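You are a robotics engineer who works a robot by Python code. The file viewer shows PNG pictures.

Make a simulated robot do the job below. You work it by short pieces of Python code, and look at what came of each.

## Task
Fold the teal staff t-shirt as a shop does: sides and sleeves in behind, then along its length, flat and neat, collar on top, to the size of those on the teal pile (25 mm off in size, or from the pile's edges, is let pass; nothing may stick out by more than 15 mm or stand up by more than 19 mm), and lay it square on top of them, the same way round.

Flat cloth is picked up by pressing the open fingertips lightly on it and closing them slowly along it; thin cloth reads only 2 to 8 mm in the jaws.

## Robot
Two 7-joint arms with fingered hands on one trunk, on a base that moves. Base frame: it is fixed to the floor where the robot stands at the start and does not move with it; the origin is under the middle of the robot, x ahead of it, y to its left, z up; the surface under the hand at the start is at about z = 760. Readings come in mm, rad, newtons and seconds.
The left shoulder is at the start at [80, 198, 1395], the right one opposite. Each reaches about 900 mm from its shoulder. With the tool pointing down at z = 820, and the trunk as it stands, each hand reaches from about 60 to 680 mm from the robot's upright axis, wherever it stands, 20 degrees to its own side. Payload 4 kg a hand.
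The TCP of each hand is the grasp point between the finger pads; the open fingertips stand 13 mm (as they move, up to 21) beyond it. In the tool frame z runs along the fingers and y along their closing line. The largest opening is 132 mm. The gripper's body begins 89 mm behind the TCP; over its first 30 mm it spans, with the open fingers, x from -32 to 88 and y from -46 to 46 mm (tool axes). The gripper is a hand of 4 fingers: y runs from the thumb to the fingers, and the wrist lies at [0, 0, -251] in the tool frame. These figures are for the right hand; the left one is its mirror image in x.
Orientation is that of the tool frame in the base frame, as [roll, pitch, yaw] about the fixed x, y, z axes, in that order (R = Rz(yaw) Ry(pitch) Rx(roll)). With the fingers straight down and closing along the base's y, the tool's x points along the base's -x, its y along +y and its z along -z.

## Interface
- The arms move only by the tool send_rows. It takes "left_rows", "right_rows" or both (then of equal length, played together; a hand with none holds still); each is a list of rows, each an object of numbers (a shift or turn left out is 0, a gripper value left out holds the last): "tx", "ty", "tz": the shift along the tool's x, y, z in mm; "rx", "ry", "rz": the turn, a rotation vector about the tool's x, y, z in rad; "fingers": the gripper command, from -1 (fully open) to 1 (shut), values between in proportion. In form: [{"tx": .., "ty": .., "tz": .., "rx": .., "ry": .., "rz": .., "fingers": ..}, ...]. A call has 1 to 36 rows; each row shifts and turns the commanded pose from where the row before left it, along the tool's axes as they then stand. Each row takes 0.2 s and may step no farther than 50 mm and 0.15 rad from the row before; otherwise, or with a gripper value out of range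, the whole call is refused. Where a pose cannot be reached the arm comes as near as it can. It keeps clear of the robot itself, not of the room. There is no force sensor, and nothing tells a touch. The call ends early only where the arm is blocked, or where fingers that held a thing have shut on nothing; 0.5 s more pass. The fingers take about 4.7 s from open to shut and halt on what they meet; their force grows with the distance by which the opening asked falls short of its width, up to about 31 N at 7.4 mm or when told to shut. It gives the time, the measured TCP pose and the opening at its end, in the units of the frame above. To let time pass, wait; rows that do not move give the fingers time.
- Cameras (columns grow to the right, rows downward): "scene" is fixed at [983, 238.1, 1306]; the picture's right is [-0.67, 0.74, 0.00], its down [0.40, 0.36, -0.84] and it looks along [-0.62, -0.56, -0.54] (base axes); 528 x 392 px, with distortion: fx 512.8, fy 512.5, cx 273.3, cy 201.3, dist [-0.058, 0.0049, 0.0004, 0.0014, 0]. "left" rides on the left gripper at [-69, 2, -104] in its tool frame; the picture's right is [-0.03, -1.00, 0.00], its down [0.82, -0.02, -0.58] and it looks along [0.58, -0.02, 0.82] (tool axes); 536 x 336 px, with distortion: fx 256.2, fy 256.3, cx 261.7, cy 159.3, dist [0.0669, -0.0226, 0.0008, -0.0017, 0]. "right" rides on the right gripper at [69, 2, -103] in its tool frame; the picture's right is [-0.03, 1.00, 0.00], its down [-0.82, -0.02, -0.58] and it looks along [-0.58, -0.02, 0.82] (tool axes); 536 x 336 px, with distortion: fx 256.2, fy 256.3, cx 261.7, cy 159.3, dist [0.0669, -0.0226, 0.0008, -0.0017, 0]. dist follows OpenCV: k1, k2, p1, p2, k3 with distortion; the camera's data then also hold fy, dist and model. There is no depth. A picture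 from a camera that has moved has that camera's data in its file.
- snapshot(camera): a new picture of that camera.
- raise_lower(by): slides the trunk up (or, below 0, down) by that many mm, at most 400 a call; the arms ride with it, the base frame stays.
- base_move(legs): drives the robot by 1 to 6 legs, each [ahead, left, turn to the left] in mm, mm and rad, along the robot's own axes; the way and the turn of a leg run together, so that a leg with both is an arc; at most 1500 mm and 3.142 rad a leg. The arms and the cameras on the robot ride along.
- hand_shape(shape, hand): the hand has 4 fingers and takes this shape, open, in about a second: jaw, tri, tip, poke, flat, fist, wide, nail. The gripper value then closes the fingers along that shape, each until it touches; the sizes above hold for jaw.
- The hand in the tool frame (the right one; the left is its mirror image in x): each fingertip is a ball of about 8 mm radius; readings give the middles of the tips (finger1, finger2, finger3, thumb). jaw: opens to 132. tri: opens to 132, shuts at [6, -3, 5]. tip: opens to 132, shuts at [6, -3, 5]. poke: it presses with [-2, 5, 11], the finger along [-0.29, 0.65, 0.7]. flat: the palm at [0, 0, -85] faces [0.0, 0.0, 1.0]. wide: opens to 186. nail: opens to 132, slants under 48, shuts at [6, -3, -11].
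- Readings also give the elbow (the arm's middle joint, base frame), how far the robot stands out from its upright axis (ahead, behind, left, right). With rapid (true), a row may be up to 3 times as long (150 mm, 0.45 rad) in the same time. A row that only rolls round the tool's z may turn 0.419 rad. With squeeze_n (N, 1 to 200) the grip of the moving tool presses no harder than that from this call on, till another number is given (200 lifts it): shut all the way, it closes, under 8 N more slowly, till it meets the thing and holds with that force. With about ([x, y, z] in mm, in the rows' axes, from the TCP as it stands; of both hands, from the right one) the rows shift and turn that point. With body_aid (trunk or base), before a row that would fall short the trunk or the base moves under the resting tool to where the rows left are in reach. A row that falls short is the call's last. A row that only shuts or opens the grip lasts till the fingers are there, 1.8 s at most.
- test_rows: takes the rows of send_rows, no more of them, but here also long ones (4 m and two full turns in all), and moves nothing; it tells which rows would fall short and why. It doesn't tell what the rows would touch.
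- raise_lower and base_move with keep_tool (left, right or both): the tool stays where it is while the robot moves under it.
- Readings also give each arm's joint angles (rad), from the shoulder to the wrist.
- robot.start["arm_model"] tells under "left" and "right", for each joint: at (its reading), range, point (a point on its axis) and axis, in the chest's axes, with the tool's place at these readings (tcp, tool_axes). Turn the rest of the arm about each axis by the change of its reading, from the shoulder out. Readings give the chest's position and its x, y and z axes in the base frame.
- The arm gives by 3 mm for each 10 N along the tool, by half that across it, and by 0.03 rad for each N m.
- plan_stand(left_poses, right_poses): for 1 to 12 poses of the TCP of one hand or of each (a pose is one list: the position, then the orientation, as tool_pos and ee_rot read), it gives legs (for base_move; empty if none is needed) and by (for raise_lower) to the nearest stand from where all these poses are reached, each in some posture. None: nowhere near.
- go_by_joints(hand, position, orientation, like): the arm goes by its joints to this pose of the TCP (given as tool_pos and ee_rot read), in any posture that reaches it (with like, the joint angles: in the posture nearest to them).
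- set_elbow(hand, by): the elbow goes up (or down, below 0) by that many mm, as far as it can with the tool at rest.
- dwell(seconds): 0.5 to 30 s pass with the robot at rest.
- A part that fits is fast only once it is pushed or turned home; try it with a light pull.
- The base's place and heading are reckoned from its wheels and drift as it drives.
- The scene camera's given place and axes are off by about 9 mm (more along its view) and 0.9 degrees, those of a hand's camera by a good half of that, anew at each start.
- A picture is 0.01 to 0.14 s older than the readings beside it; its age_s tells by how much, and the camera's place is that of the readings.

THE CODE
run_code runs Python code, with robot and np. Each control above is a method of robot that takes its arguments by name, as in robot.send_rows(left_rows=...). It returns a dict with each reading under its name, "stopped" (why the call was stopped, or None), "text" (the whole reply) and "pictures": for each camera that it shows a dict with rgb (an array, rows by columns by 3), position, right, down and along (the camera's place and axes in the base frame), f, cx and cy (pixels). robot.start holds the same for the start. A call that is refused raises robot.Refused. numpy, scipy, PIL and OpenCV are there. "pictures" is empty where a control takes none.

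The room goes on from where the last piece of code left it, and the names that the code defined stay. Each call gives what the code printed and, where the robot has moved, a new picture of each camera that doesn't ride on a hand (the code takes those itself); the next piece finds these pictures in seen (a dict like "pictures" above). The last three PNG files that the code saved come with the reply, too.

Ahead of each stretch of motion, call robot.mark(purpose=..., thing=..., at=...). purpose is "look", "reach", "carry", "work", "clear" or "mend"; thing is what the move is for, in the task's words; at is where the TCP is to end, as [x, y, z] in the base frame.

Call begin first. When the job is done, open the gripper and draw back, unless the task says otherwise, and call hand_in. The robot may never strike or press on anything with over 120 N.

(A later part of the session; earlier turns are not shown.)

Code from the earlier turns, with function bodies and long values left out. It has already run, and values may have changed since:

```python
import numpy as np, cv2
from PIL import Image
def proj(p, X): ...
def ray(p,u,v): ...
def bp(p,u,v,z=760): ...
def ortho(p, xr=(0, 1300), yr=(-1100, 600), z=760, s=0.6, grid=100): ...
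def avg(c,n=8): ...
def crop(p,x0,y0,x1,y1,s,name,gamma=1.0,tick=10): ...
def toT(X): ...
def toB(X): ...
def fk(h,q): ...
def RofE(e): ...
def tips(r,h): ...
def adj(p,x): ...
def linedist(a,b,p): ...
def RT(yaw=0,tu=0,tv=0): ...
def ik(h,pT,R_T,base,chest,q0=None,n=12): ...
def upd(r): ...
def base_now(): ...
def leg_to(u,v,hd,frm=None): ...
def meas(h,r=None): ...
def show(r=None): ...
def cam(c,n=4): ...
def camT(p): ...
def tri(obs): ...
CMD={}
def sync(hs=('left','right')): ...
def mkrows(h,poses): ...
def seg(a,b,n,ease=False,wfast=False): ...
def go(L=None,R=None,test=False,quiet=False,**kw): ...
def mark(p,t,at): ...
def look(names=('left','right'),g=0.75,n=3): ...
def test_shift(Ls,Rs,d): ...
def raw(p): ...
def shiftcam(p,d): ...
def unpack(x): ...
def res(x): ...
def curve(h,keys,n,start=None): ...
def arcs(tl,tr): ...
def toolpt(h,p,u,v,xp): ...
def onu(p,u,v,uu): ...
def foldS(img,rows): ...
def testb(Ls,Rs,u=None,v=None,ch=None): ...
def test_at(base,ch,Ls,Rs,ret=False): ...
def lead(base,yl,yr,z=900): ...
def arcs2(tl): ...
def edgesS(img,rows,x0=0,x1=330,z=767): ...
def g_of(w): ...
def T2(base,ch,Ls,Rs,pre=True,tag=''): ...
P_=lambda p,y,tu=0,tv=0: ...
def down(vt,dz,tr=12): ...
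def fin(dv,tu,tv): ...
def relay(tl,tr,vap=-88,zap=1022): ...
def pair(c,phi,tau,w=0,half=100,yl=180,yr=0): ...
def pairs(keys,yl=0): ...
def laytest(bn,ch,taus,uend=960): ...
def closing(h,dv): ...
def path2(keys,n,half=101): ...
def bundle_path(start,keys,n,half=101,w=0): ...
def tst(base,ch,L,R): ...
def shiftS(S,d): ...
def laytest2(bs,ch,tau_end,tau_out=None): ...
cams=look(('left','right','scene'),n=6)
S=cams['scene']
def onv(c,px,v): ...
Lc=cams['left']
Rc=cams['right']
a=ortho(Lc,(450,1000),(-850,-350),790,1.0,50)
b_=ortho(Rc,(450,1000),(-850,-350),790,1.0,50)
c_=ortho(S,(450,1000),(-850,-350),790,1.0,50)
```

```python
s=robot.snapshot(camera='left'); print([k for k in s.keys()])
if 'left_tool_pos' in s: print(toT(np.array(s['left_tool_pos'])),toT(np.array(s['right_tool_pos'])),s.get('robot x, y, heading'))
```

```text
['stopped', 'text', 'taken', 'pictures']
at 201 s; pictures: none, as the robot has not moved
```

```python
def to_pair(keys,n,half=101,w=0):
    "from the present CMD through pair keys (t,c,phi,tau)"
    Lk=[];Rk=[]
    for t,c,phi,tau in keys:
        l,r_=pair(c,phi,tau,w,half,0,0); Lk.append((t,*l));Rk.append((t,*r_))
    return curve('left',Lk,n),curve('right',Rk,n)
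l,r_=pair((915,-594,1160),90,-35,0,101,0,0)
L=seg(CMD['left'],l,16,ease=True);R=seg(CMD['right'],r_,16,ease=True)
t=go(L,R,test=True)
if 'every row' in t['text']:
    r=go(L,R); print(r['stands out'],toT(np.array(r['right_elbow'])))
    cams=look(('left','right','scene'))
```

```text
every row is in reach
left fingertips at the last pose, as now bent (base frame): [[731.0, -720.0, 1156.0], [719.0, -754.0, 1154.0], [732.0, -758.0, 1164.0], [743.0, -725.0, 1164.0]]
right fingertips at the last pose, as now bent (base frame): [[661.0, -949.0, 1156.0], [671.0, -915.0, 1155.0], [685.0, -919.0, 1165.0], [675.0, -955.0, 1165.0]]
t 204.5 stopped None base [ 146.9 -528.6   -0.5] chest 1417.2
  left [ 917.1 -488.  1160.3] z [ 58.  -0. -82.] y [-82.  -1. -57.] w 14.3 tips [[-17.8, 7.0, 1.6], [17.2, 9.1, 1.7], [18.1, -8.3, 2.2], [-16.7, -9.3, 2.4]] q [-0.271, 0.709, 0.396, 0.99, 2.417, 1.81, -0.318]
  right [ 918.7 -692.  1160.9] z [ 58.  -0. -82.] y [-82.   0. -58.] w 16.0 tips [[17.4, 6.9, 1.3], [-17.3, 8.8, 1.7], [-18.1, -8.8, 1.3], [18.4, -9.4, 1.8]] q [-0.077, 0.501, 0.84, 0.686, 2.585, 1.691, -0.452]
   err left [2.1 5.  0.3] [-0.3 -0.1  0.2]
   err right [3.7 3.  0.9] [-0.1 -0.2 -0.1]
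[800.0, 280.0, 280.0, 280.0] [ 480.  -710.4 1267. ]
at 206 s; pictures: scene, left.png, right.png, scene.png
```

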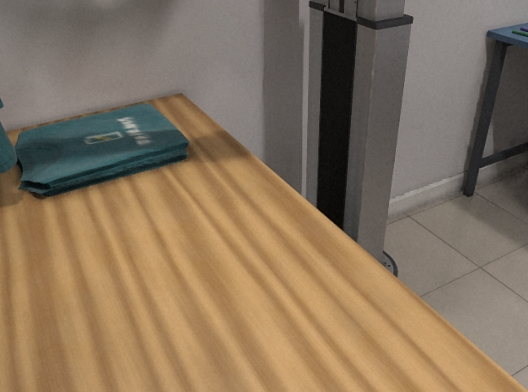

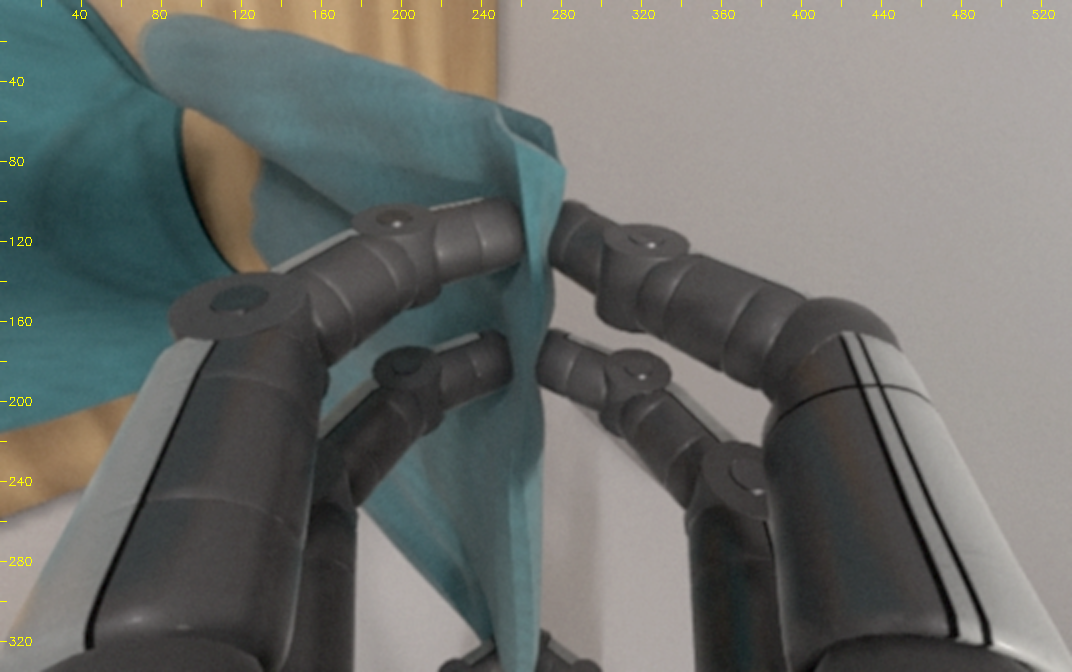

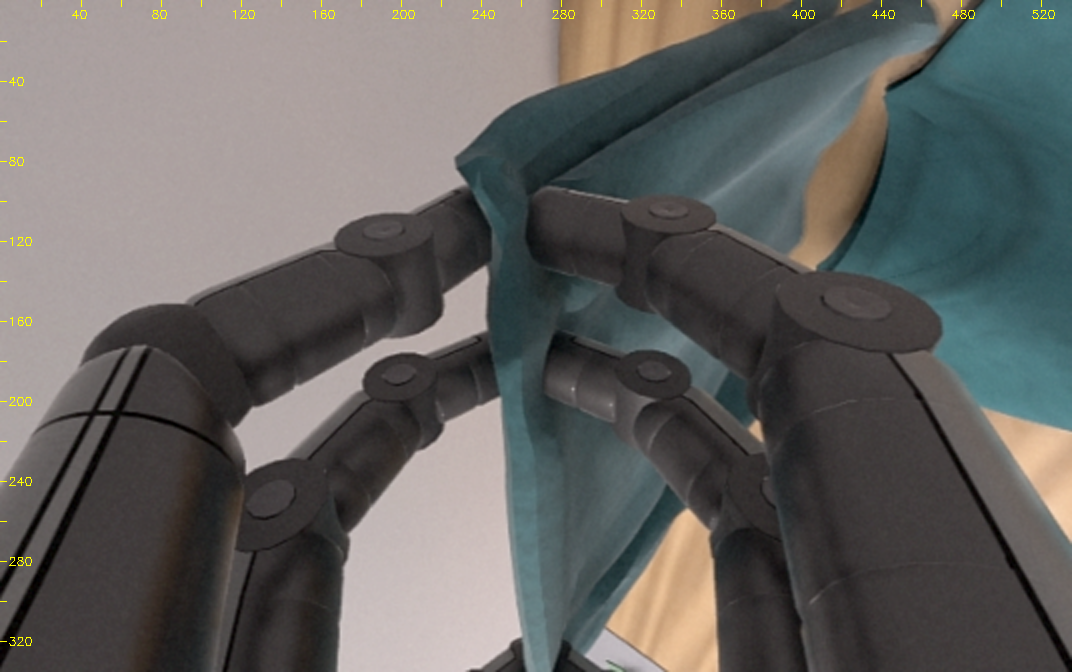

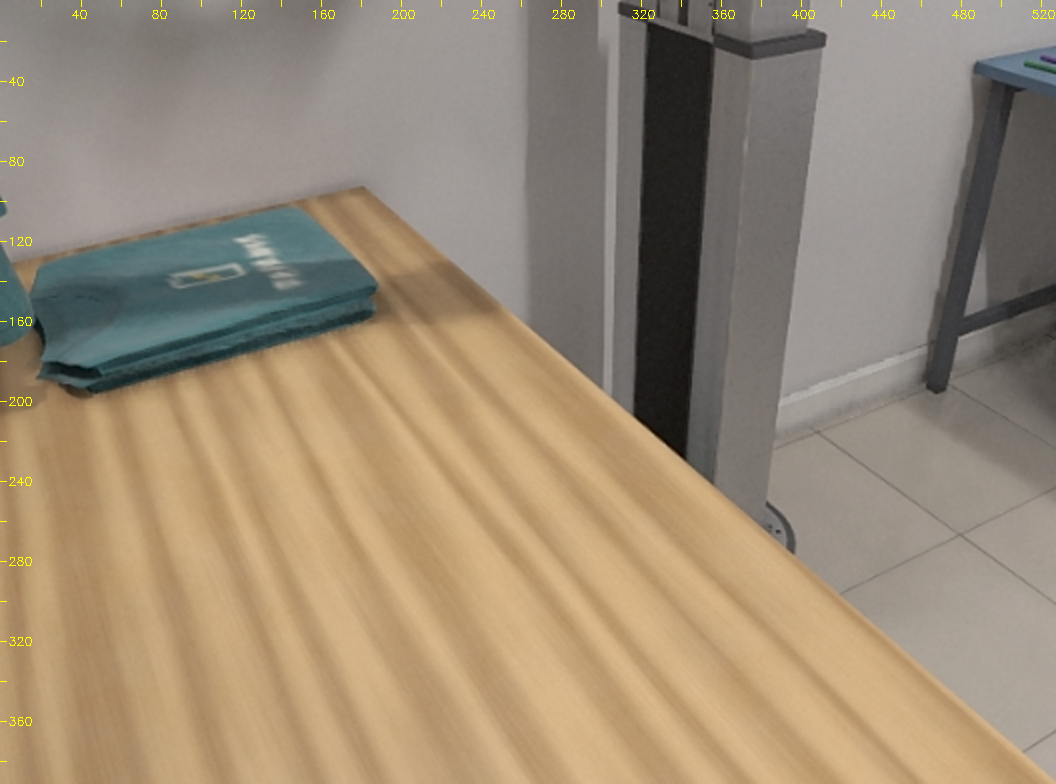

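```python
Lc=cams['left'];Rc=cams['right'];S=cams['scene']
for px,z in (((91,53),779),((118,135),779),((0,214),785),((66,196),783),((40,2),765),((44,2),779)): print('L',px,z,bp(Lc,*px,z).round())
for px,z in (((443,45),779),((408,132),779),((490,204),783),((535,214),785),((488,2),779)): print('R',px,z,bp(Rc,*px,z).round())
print(tri([(Lc,(91,53)),(Rc,(405,136))]))
a=ortho(Lc,(700,1000),(-850,-350),780,1.5,50); b_=ortho(Rc,(700,1000),(-850,-350),780,1.5,50)
Image.fromarray((255*(np.hstack([a,b_])/255.)**0.7).astype(np.uint8)).save('o.png')
for z in (845,):
    for px in ((75,25),(90,8),(110,12),(85,45),(126,100),(133,78),(136,130)): print('L',px,bp(cams['left'],*px,z).round())
    for px in ((468,12),(455,25),(440,32),(410,75),(400,100),(398,122),(420,0),(396,0)): print('R',px,bp(cams['right'],*px,z).round())
```

```text
L (91, 53) 779 [ 886. -522.  779.]
L (118, 135) 779 [ 883. -655.  779.]
L (0, 214) 785 [ 701. -735.  785.]
L (66, 196) 783 [ 780. -741.  783.]
L (40, 2) 765 [ 852. -461.  765.]
L (44, 2) 779 [ 856. -460.  779.]
R (443, 45) 779 [ 883. -667.  779.]
R (408, 132) 779 [ 887. -529.  779.]
R (490, 204) 783 [ 745. -442.  783.]
R (535, 214) 785 [ 696. -452.  785.]
R (488, 2) 779 [ 854. -718.  779.]
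(array([ 887.5, -521.4,  780.1]), [1.6, 1.6])
L (75, 25) [ 876. -477.  845.]
L (90, 8) [ 896. -460.  845.]
L (110, 12) [ 915. -465.  845.]
L (85, 45) [ 879. -498.  845.]
L (126, 100) [ 903. -572.  845.]
L (133, 78) [ 920. -543.  845.]
L (136, 130) [ 905. -620.  845.]
R (468, 12) [ 868. -714.  845.]
R (455, 25) [ 875. -701.  845.]
R (440, 32) [ 887. -693.  845.]
R (410, 75) [ 903. -641.  845.]
R (400, 100) [ 906. -606.  845.]
R (398, 122) [ 900. -574.  845.]
R (420, 0) [ 918. -724.  845.]
R (396, 0) [ 943. -724.  845.]
at 206 s; pictures: o.png
```

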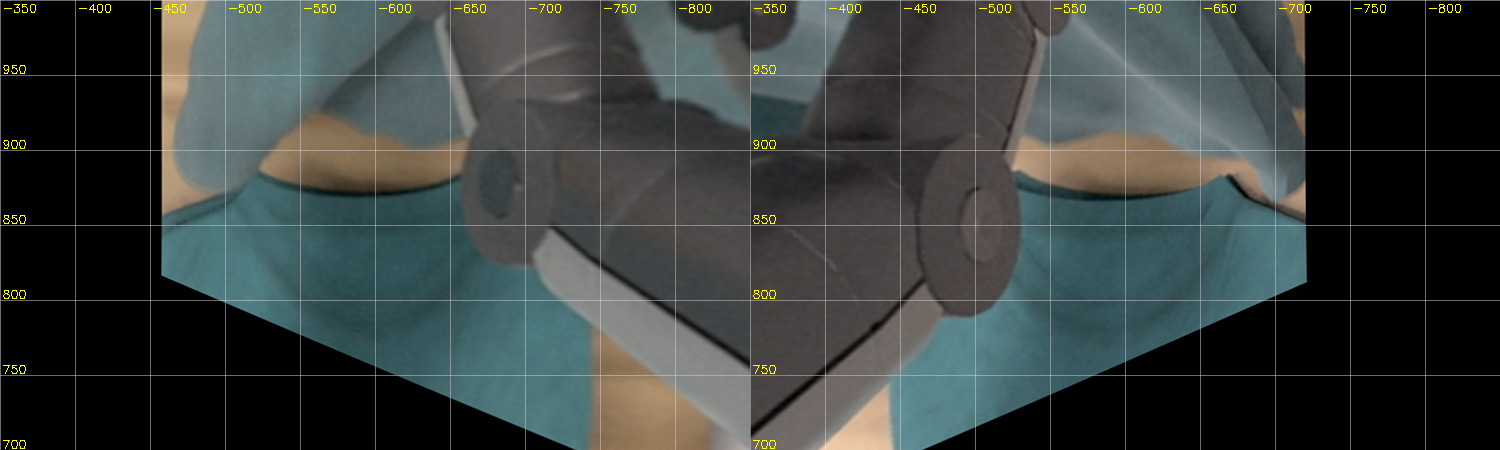

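```python
sync()
for h in CMD: CMD[h]=(CMD[h][0],CMD[h][1],0)
# test the whole way first
Lt,Rt=to_pair([(0.12,(892,-592,1105),90,-35),(0.35,(768,-592,1035),90,-40),(0.55,(650,-592,935),90,-45),(0.75,(580,-592,850),90,-50),(0.85,(555,-592,828),90,-50),(1,(485,-592,835),90,-50)],34,101.5)
t=go(Lt,Rt,test=True)
L,R=to_pair([(0.35,(892,-592,1105),90,-35),(1,(768,-592,1035),90,-40)],15,101.5)
if 'every row' in t['text']:
    r=go(L,R); print(r['stands out'],toT(np.array(r['right_elbow'])))
    cams=look(('left','right','scene')); crop(cams['scene'],0,20,200,220,5,'scene.png',0.7,10)
```

```text
every row is in reach
left fingertips at the last pose, as now bent (base frame): [[319.0, -594.0, 830.0], [307.0, -628.0, 827.0], [318.0, -631.0, 840.0], [329.0, -598.0, 841.0]]
right fingertips at the last pose, as now bent (base frame): [[248.0, -822.0, 829.0], [258.0, -788.0, 827.0], [269.0, -791.0, 841.0], [259.0, -827.0, 842.0]]
t 209.9 stopped None base [ 146.9 -528.6   -0.5] chest 1419.4
  left [ 767.5 -490.7 1035.5] z [ 64.   0. -77.] y [-77.  -0. -64.] w 13.9 tips [[-17.8, 7.0, 1.6], [18.1, 10.6, 1.7], [18.1, -8.3, 2.2], [-16.7, -9.3, 2.4]] q [-0.393, 0.035, 0.464, 1.55, 2.375, 1.676, -0.147]
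  right [ 767.8 -693.3 1035.8] z [ 64.   0. -77.] y [-77.  -0. -64.] w 16.0 tips [[17.9, 5.7, 1.6], [-17.3, 8.8, 1.7], [-18.1, -8.8, 1.3], [18.4, -9.4, 1.8]] q [-0.098, -0.302, 0.969, 1.286, 2.651, 1.499, -0.353]
   err left [-0.5 -0.2  0.5] [0.1 0.2 0.1]
   err right [-0.2  0.2  0.8] [0.2 0.4 0.2]
[640.0, 280.0, 290.0, 280.0] [ 310.2 -720.3 1150. ]
at 211 s; pictures: scene, left.png, right.png, scene.png
```

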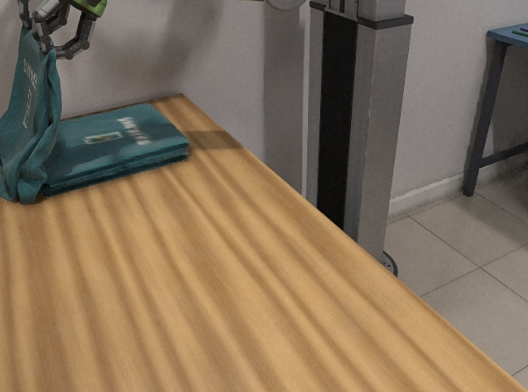

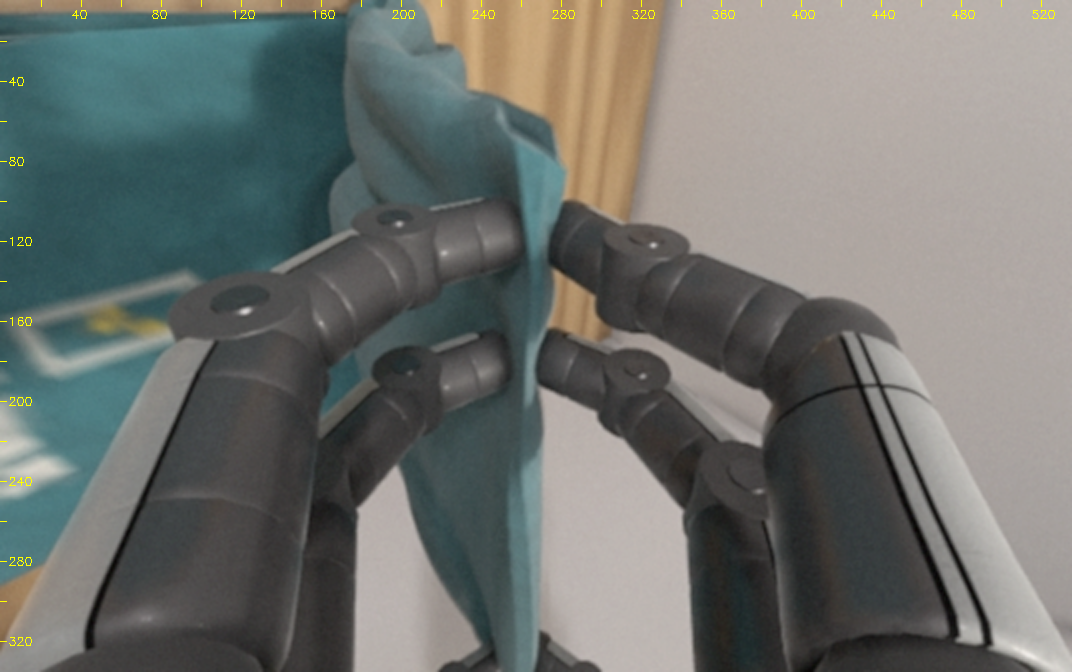

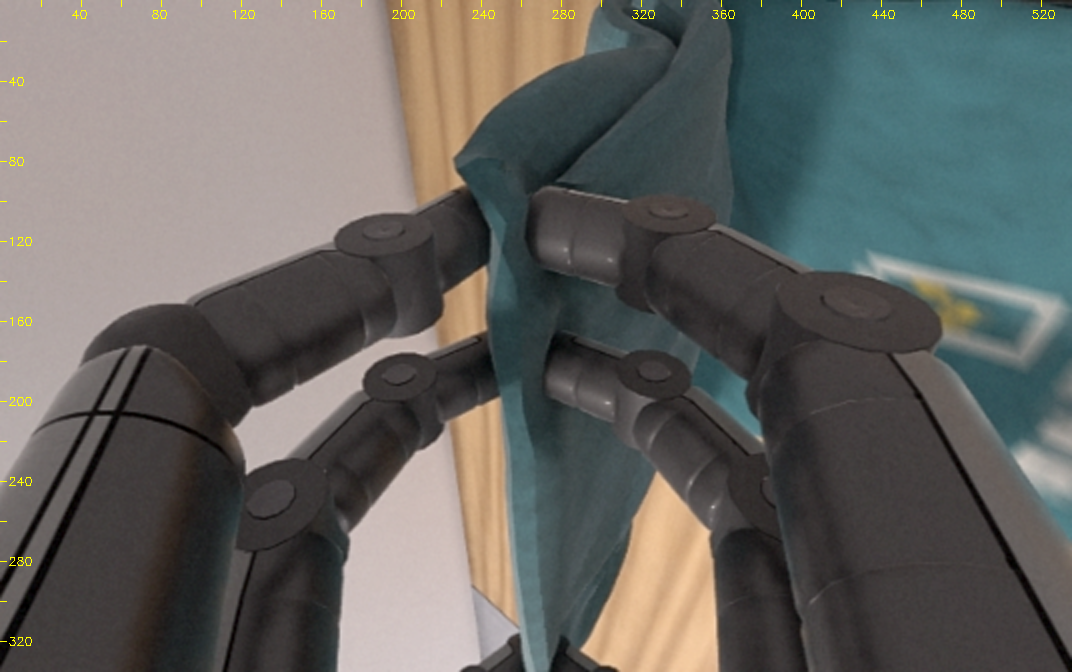

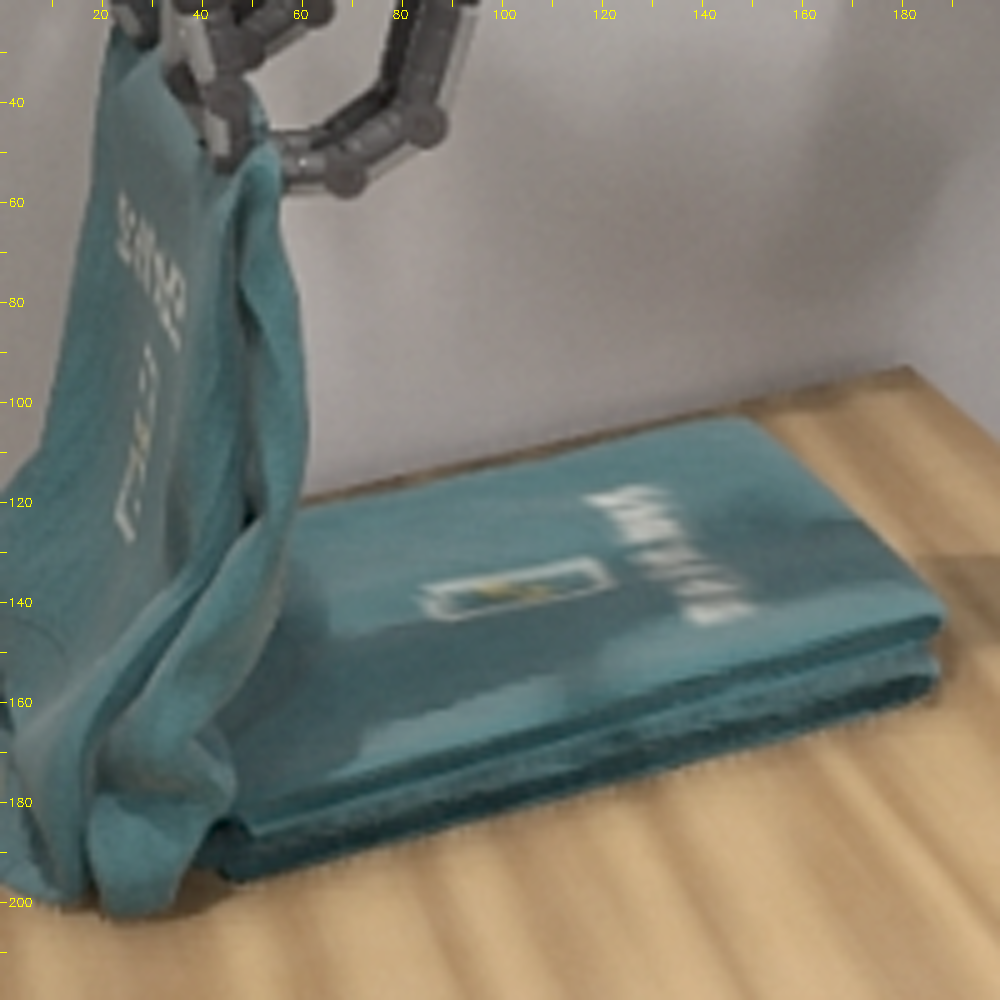

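```python
S=cams['scene']
for nm,px,z in (('hem end',(27,203),762),('hem end',(20,200),762),('hem end',(35,200),762),('shoulder',(13,200),762),('sh2',(2,196),762),('pile corner',(46,196),762)): print(nm,bp(S,*px,z).round())
for nm,px in (('buckle',(46,177)),('b2',(36,165)),('b3',(56,140)),('b4',(61,105)),('tube top',(22,180)),('chest',(17,165)),('chest',(36,135))): print(nm,onv(S,px,-460).round())
crop(avg('scene',8),0,100,100,220,9,'s1.png',0.7,10)
crop(cams['left'],130,0,300,170,6,'l1.png',0.7,20)
crop(cams['right'],236,0,406,170,6,'r1.png',0.7,20)
```

```text
hem end [ 883. -448.  762.]
hem end [ 893. -467.  762.]
hem end [ 867. -451.  762.]
shoulder [ 906. -474.  762.]
sh2 [ 924. -501.  762.]
pile corner [ 845. -455.  762.]
buckle [ 836. -460.  800.]
b2 [ 847. -460.  830.]
b3 [ 800. -460.  871.]
b4 [ 777. -460.  937.]
tube top [ 879. -460.  807.]
chest [ 879. -460.  840.]
chest [ 833. -460.  890.]
at 211 s; pictures: s1.png, l1.png, r1.png
```

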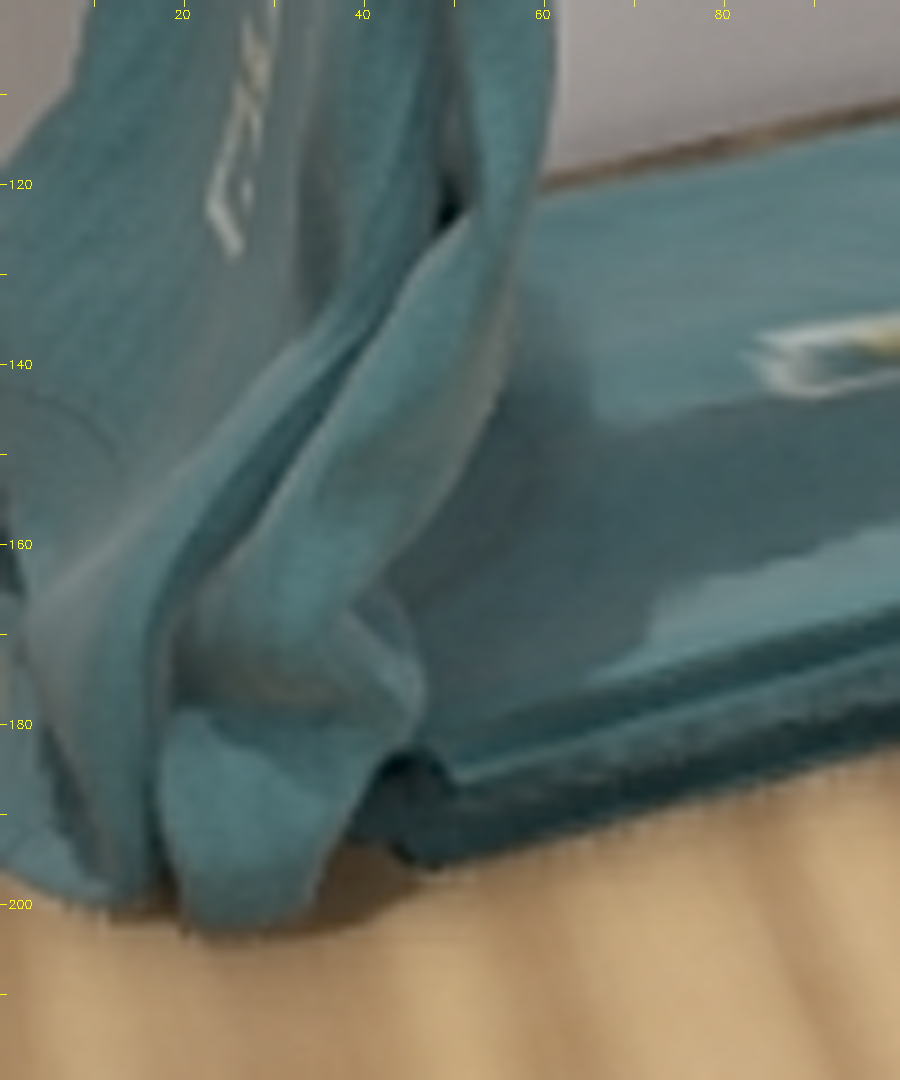

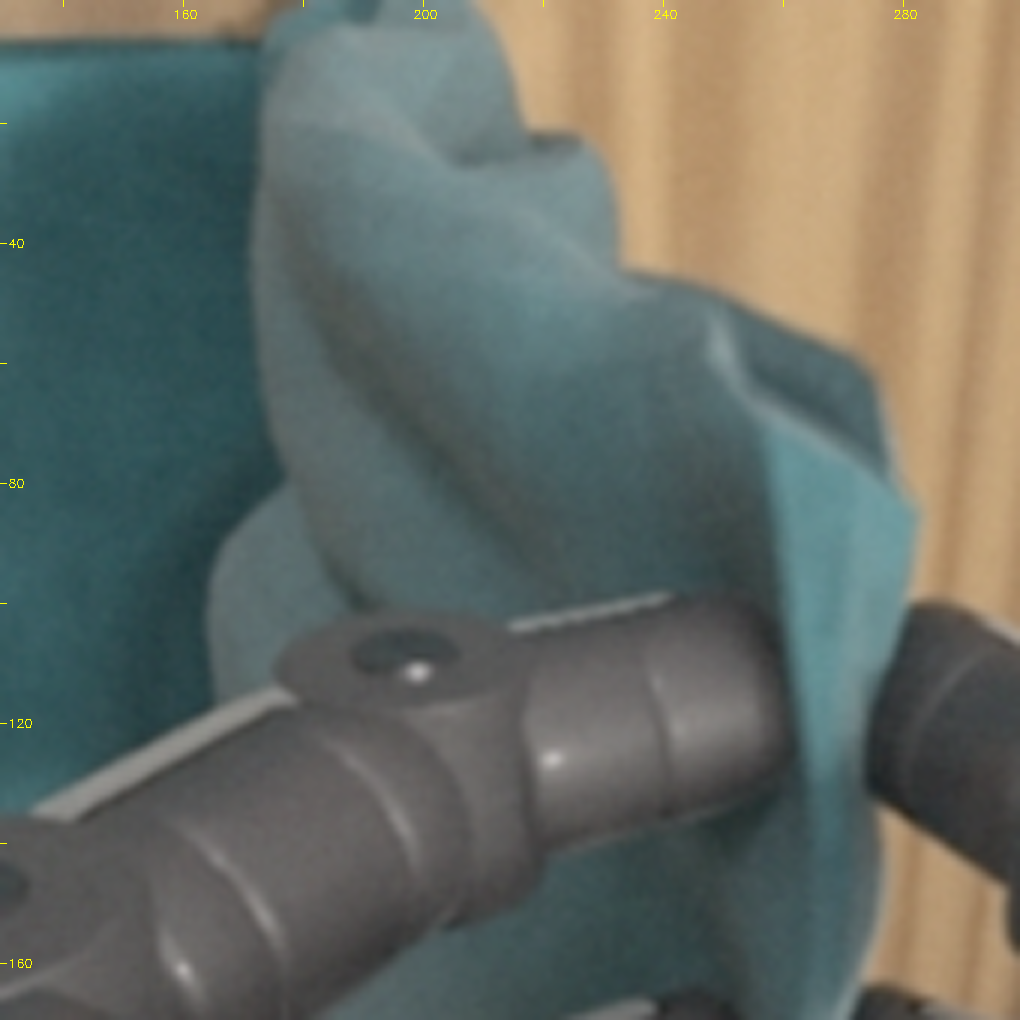

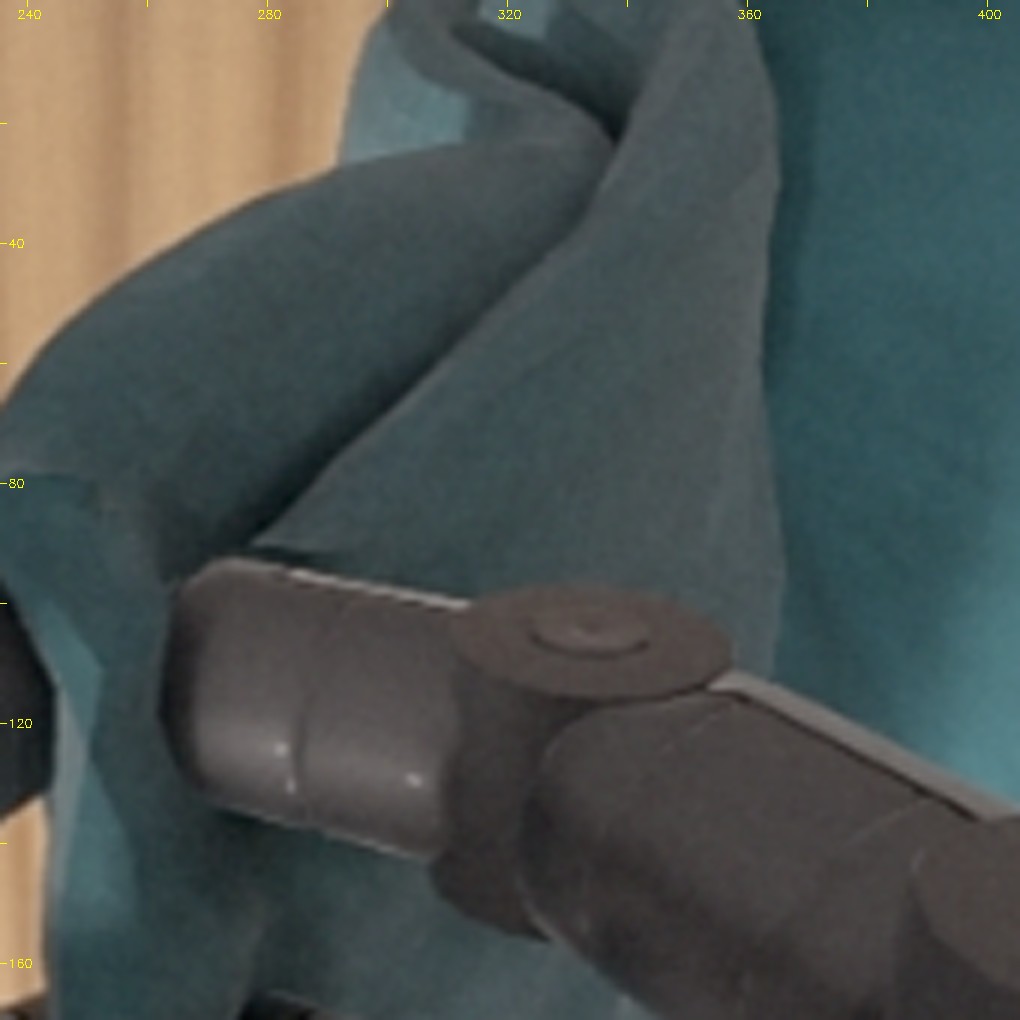

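```python
L,R=to_pair([(0.5,(728,-593,1032),90,-41),(1,(696,-593,1010),90,-42)],8,101.5)
r=go(L,R)
cams=look(('left','right','scene')); crop(cams['scene'],0,20,200,220,5,'scene.png',0.7,10)
```

```text
t 213.4 stopped None base [ 146.9 -528.6   -0.5] chest 1419.4
  left [ 695.6 -491.4 1010.7] z [ 67.   0. -74.] y [-74.   0. -67.] w 13.9 tips [[-17.8, 7.0, 1.6], [17.5, 9.2, 1.9], [18.1, -8.3, 2.2], [-16.7, -9.3, 2.4]] q [-0.487, -0.202, 0.454, 1.758, 2.327, 1.611, -0.024]
  right [ 695.8 -694.  1011.2] z [ 67.   0. -74.] y [-74.   0. -67.] w 16.0 tips [[17.9, 5.7, 1.6], [-18.3, 9.5, 1.2], [-18.1, -8.8, 1.3], [18.4, -9.4, 1.8]] q [-0.119, -0.583, 0.937, 1.545, 2.674, 1.381, -0.278]
   err left [-0.4  0.1  0.7] [ 0.2 -0.1 -0. ]
   err right [-0.2  0.5  1.2] [0.2 0.  0.1]
at 214 s; pictures: scene, left.png, right.png, scene.png
```

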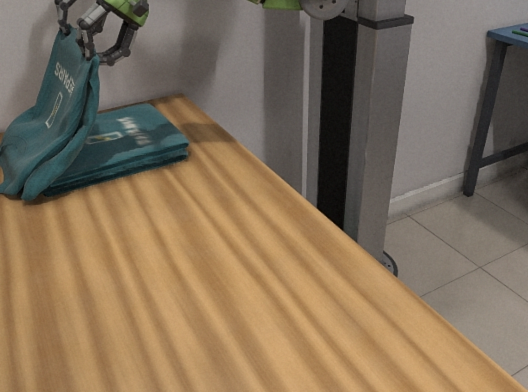

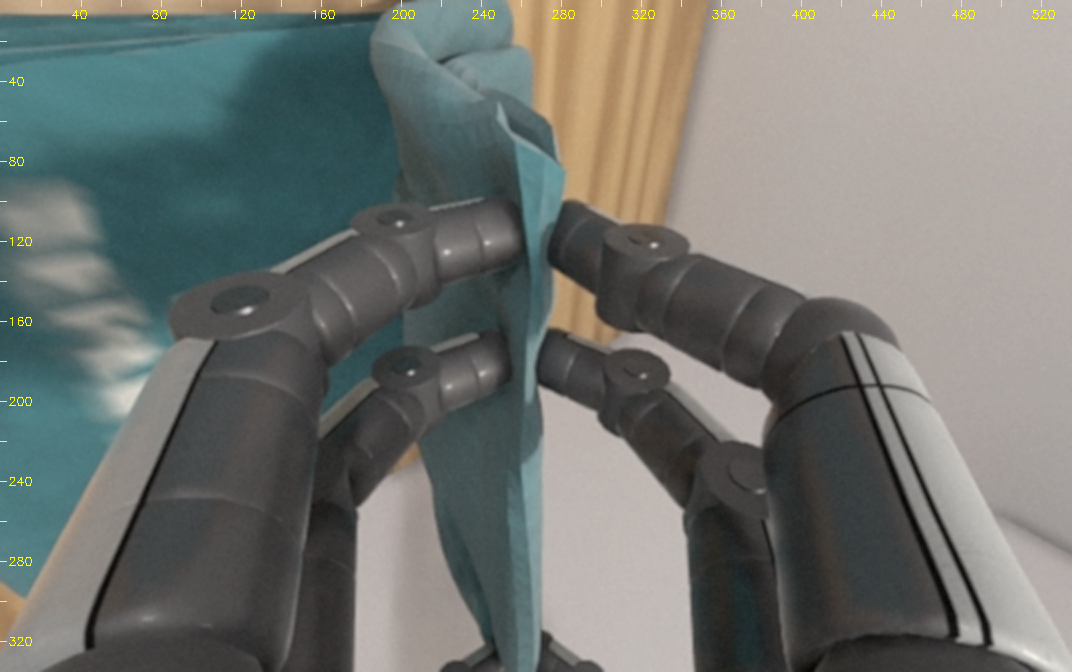

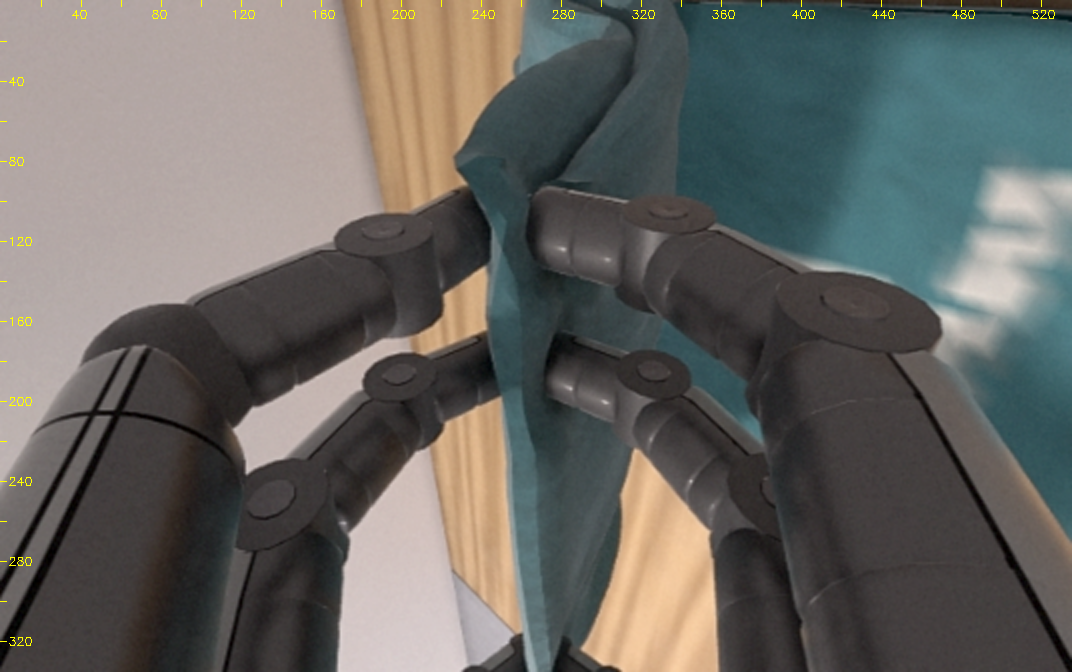

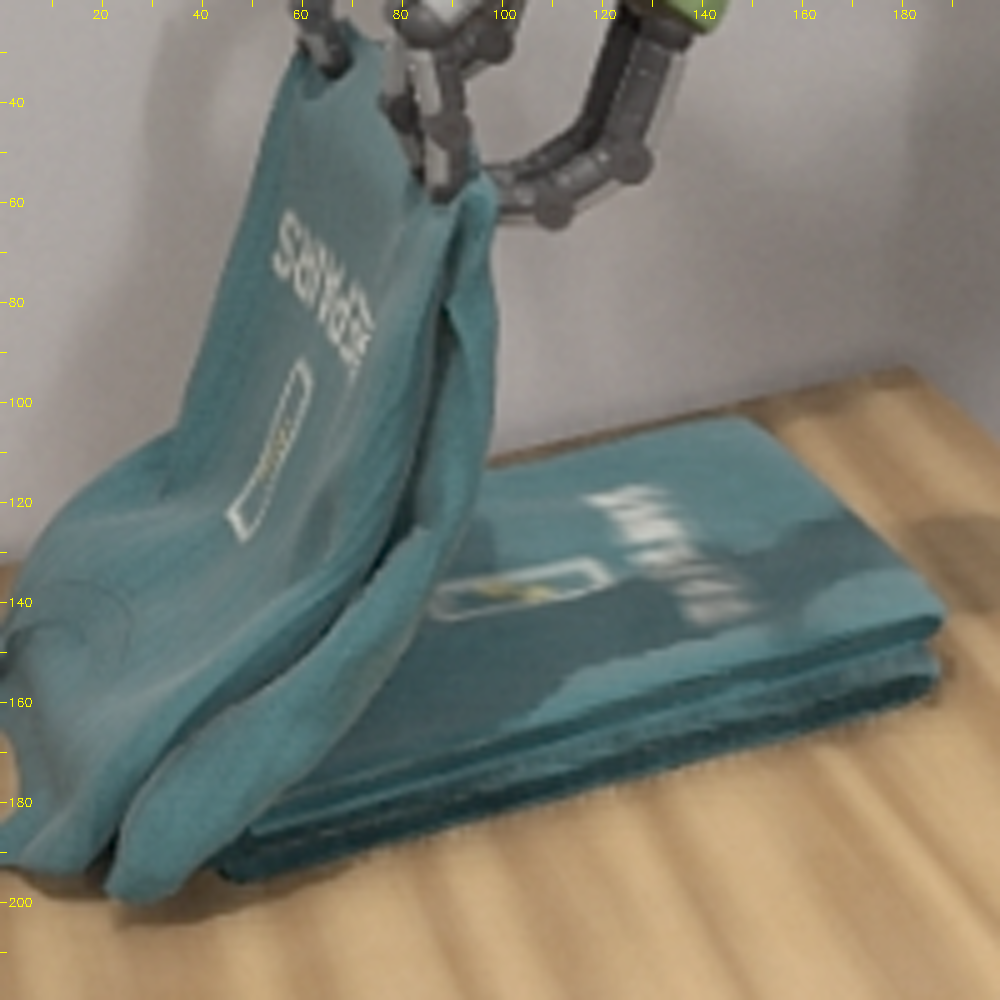

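```python
L,R=to_pair([(0.45,(660,-594,1000),90,-43),(1,(626,-594,948),90,-45)],9,101.5)
r=go(L,R)
cams=look(('left','right','scene')); crop(cams['scene'],0,20,200,220,5,'scene.png',0.7,10)
```

```text
t 216.2 stopped None base [ 146.9 -528.6   -0.5] chest 1419.4
  left [ 624.8 -492.7  949.4] z [ 70.   0. -71.] y [-71.  -0. -70.] w 13.9 tips [[-17.8, 7.0, 1.6], [17.5, 9.2, 1.9], [18.1, -8.3, 2.2], [-16.7, -9.3, 2.4]] q [-0.63, -0.386, 0.332, 1.854, 2.274, 1.384, 0.293]
  right [ 625.3 -695.2  949.6] z [ 71.   0. -71.] y [-71.   0. -71.] w 16.0 tips [[17.9, 5.7, 1.6], [-18.3, 9.5, 1.2], [-18.1, -8.8, 1.3], [18.4, -9.4, 1.8]] q [-0.155, -0.778, 0.759, 1.696, 2.726, 1.052, -0.094]
   err left [-1.2 -0.2  1.4] [-0.1  0.3  0.2]
   err right [-0.7  0.3  1.6] [ 0.1 -0.  -0.1]
at 217 s; pictures: scene, left.png, right.png, scene.png
```

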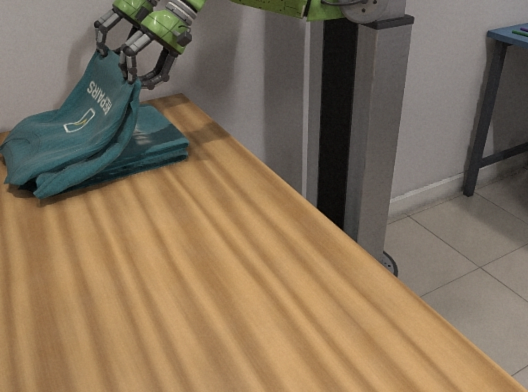

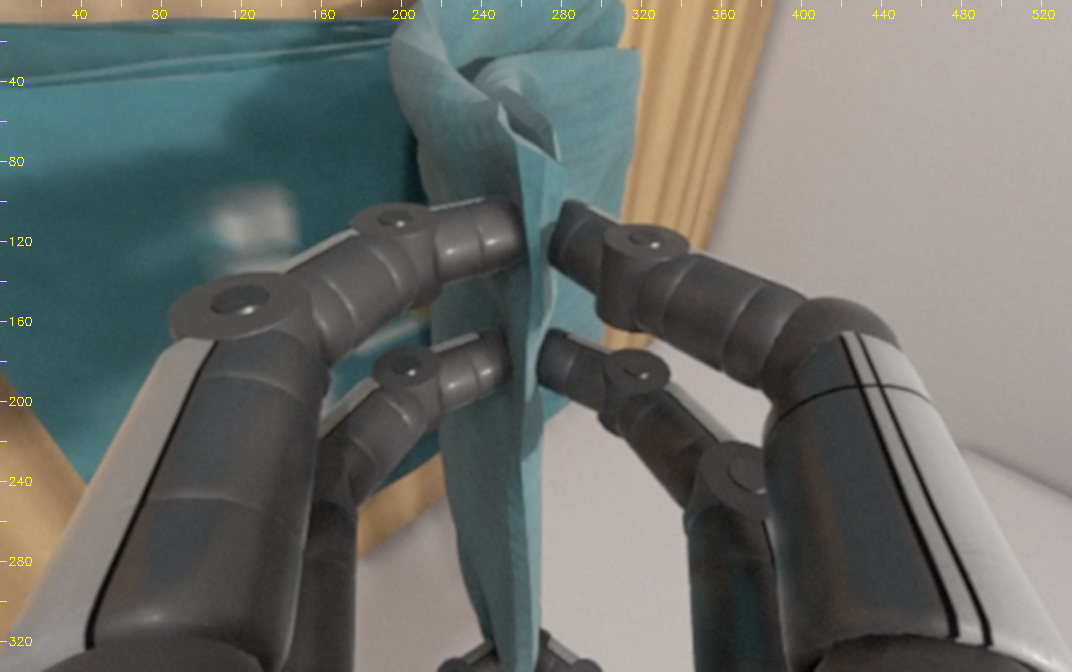

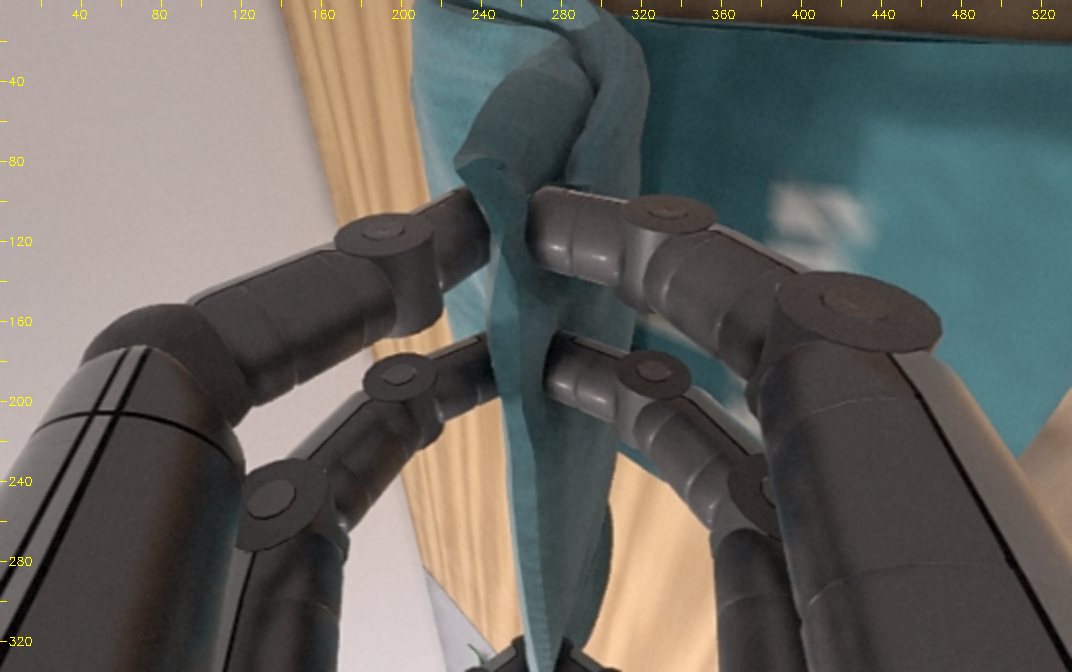

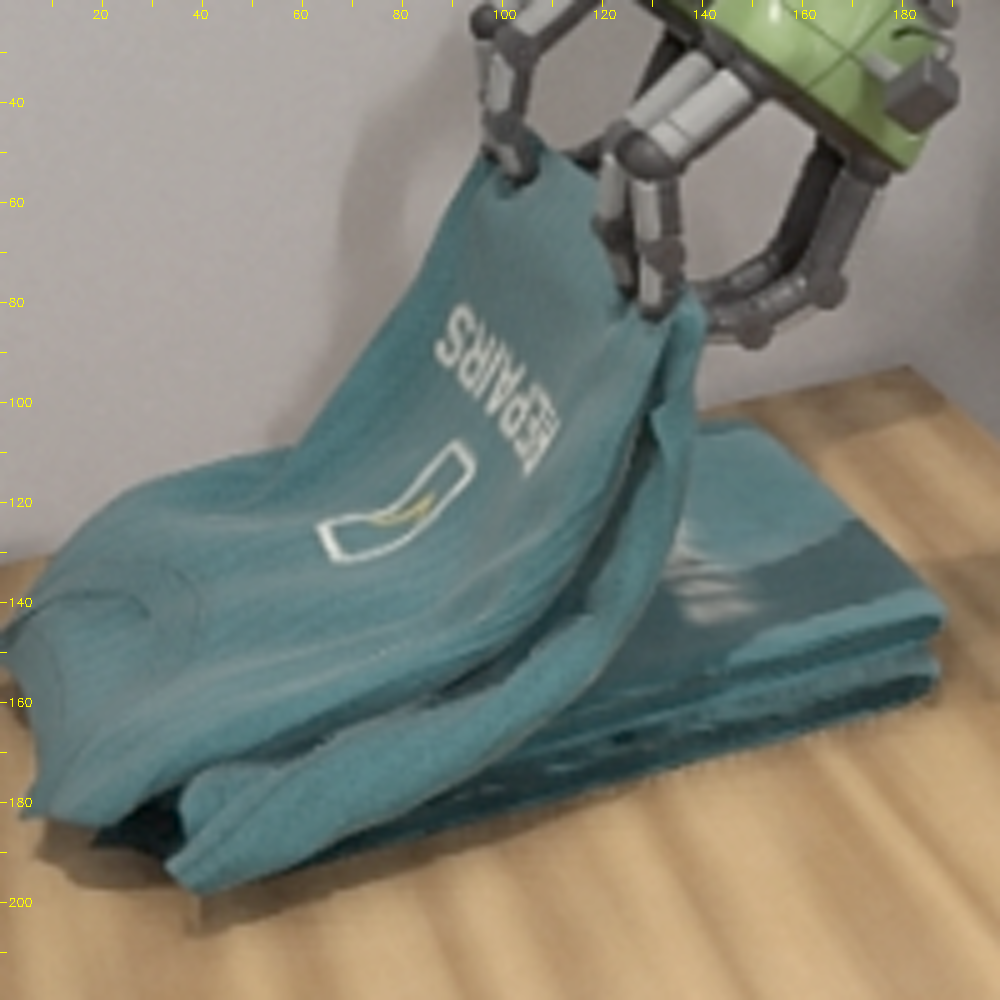

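```python
cams=look(('left','right','scene'),n=6); S=cams['scene'];Lc=cams['left'];Rc=cams['right']
print(Lc['position'],Rc['position'])
print('shoulder L',tri([(S,(20,185)),(Lc,(319,23))]))
print('hem cornerL',tri([(S,(33,193)),(Lc,(311,3))]),tri([(S,(36,180)),(Lc,(309,20))]))
for z in (775,790,805): print(z,'hem tip',bp(S,39,199,z).round(),'neckL',bp(S,4,183,z).round(),'neckR',bp(S,-1,148,z).round(),'shL',bp(S,20,185,z).round())
for z in (790,810):
    print(z,[tuple(bp(Lc,*px,z).round()[:2]) for px in ((319,23),(280,25),(245,30),(311,3),(316,50),(312,100))])
    print(z,[tuple(bp(Rc,*px,z).round()[:2]) for px in ((206,0),(205,40),(215,100),(222,2),(260,11),(285,18),(300,5),(320,25))])
crop(S,0,90,150,220,7,'s1.png',0.7,10)
crop(Lc,170,0,340,150,6,'l1.png',0.7,20)
crop(Rc,180,0,350,150,6,'r1.png',0.7,20)
```

```text
[ 550.9 -425.1 1019.2] [ 554.8 -758.9 1018.1]
shoulder L (array([ 885.9, -475.6,  790.7]), [1.6, 1.6])
hem cornerL (array([ 869.1, -451.4,  782.3]), [4.5, 4.5]) (array([ 855.3, -469.3,  795.8]), [1.5, 1.5])
775 hem tip [ 860. -428.  775.] neckL [ 914. -528.  775.] neckR [ 908. -705.  775.] shL [ 886. -503.  775.]
790 hem tip [ 860. -401.  790.] neckL [ 912. -499.  790.] neckR [ 906. -670.  790.] shL [ 885. -474.  790.]
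805 hem tip [ 860. -374.  805.] neckL [ 911. -469.  805.] neckR [ 905. -636.  805.] shL [ 885. -445.  805.]
790 [(np.float64(890.0), np.float64(-477.0)), (np.float64(809.0), np.float64(-472.0)), (np.float64(754.0), np.float64(-473.0)), (np.float64(866.0), np.float64(-453.0)), (np.float64(892.0), np.float64(-511.0)), (np.float64(901.0), np.float64(-590.0))]
790 [(np.float64(887.0), np.float64(-731.0)), (np.float64(903.0), np.float64(-683.0)), (np.float64(900.0), np.float64(-592.0)), (np.float64(853.0), np.float64(-731.0)), (np.float64(787.0), np.float64(-725.0)), (np.float64(751.0), np.float64(-721.0)), (np.float64(733.0), np.float64(-733.0)), (np.float64(708.0), np.float64(-718.0))]
810 [(np.float64(860.0), np.float64(-472.0)), (np.float64(787.0), np.float64(-468.0)), (np.float64(736.0), np.float64(-468.0)), (np.float64(838.0), np.float64(-450.0)), (np.float64(862.0), np.float64(-504.0)), (np.float64(870.0), np.float64(-576.0))]
810 [(np.float64(858.0), np.float64(-734.0)), (np.float64(872.0), np.float64(-689.0)), (np.float64(870.0), np.float64(-607.0)), (np.float64(827.0), np.float64(-733.0)), (np.float64(767.0), np.float64(-728.0)), (np.float64(734.0), np.float64(-724.0)), (np.float64(717.0), np.float64(-735.0)), (np.float64(695.0), np.float64(-722.0))]
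at 217 s; pictures: s1.png, l1.png, r1.png
```

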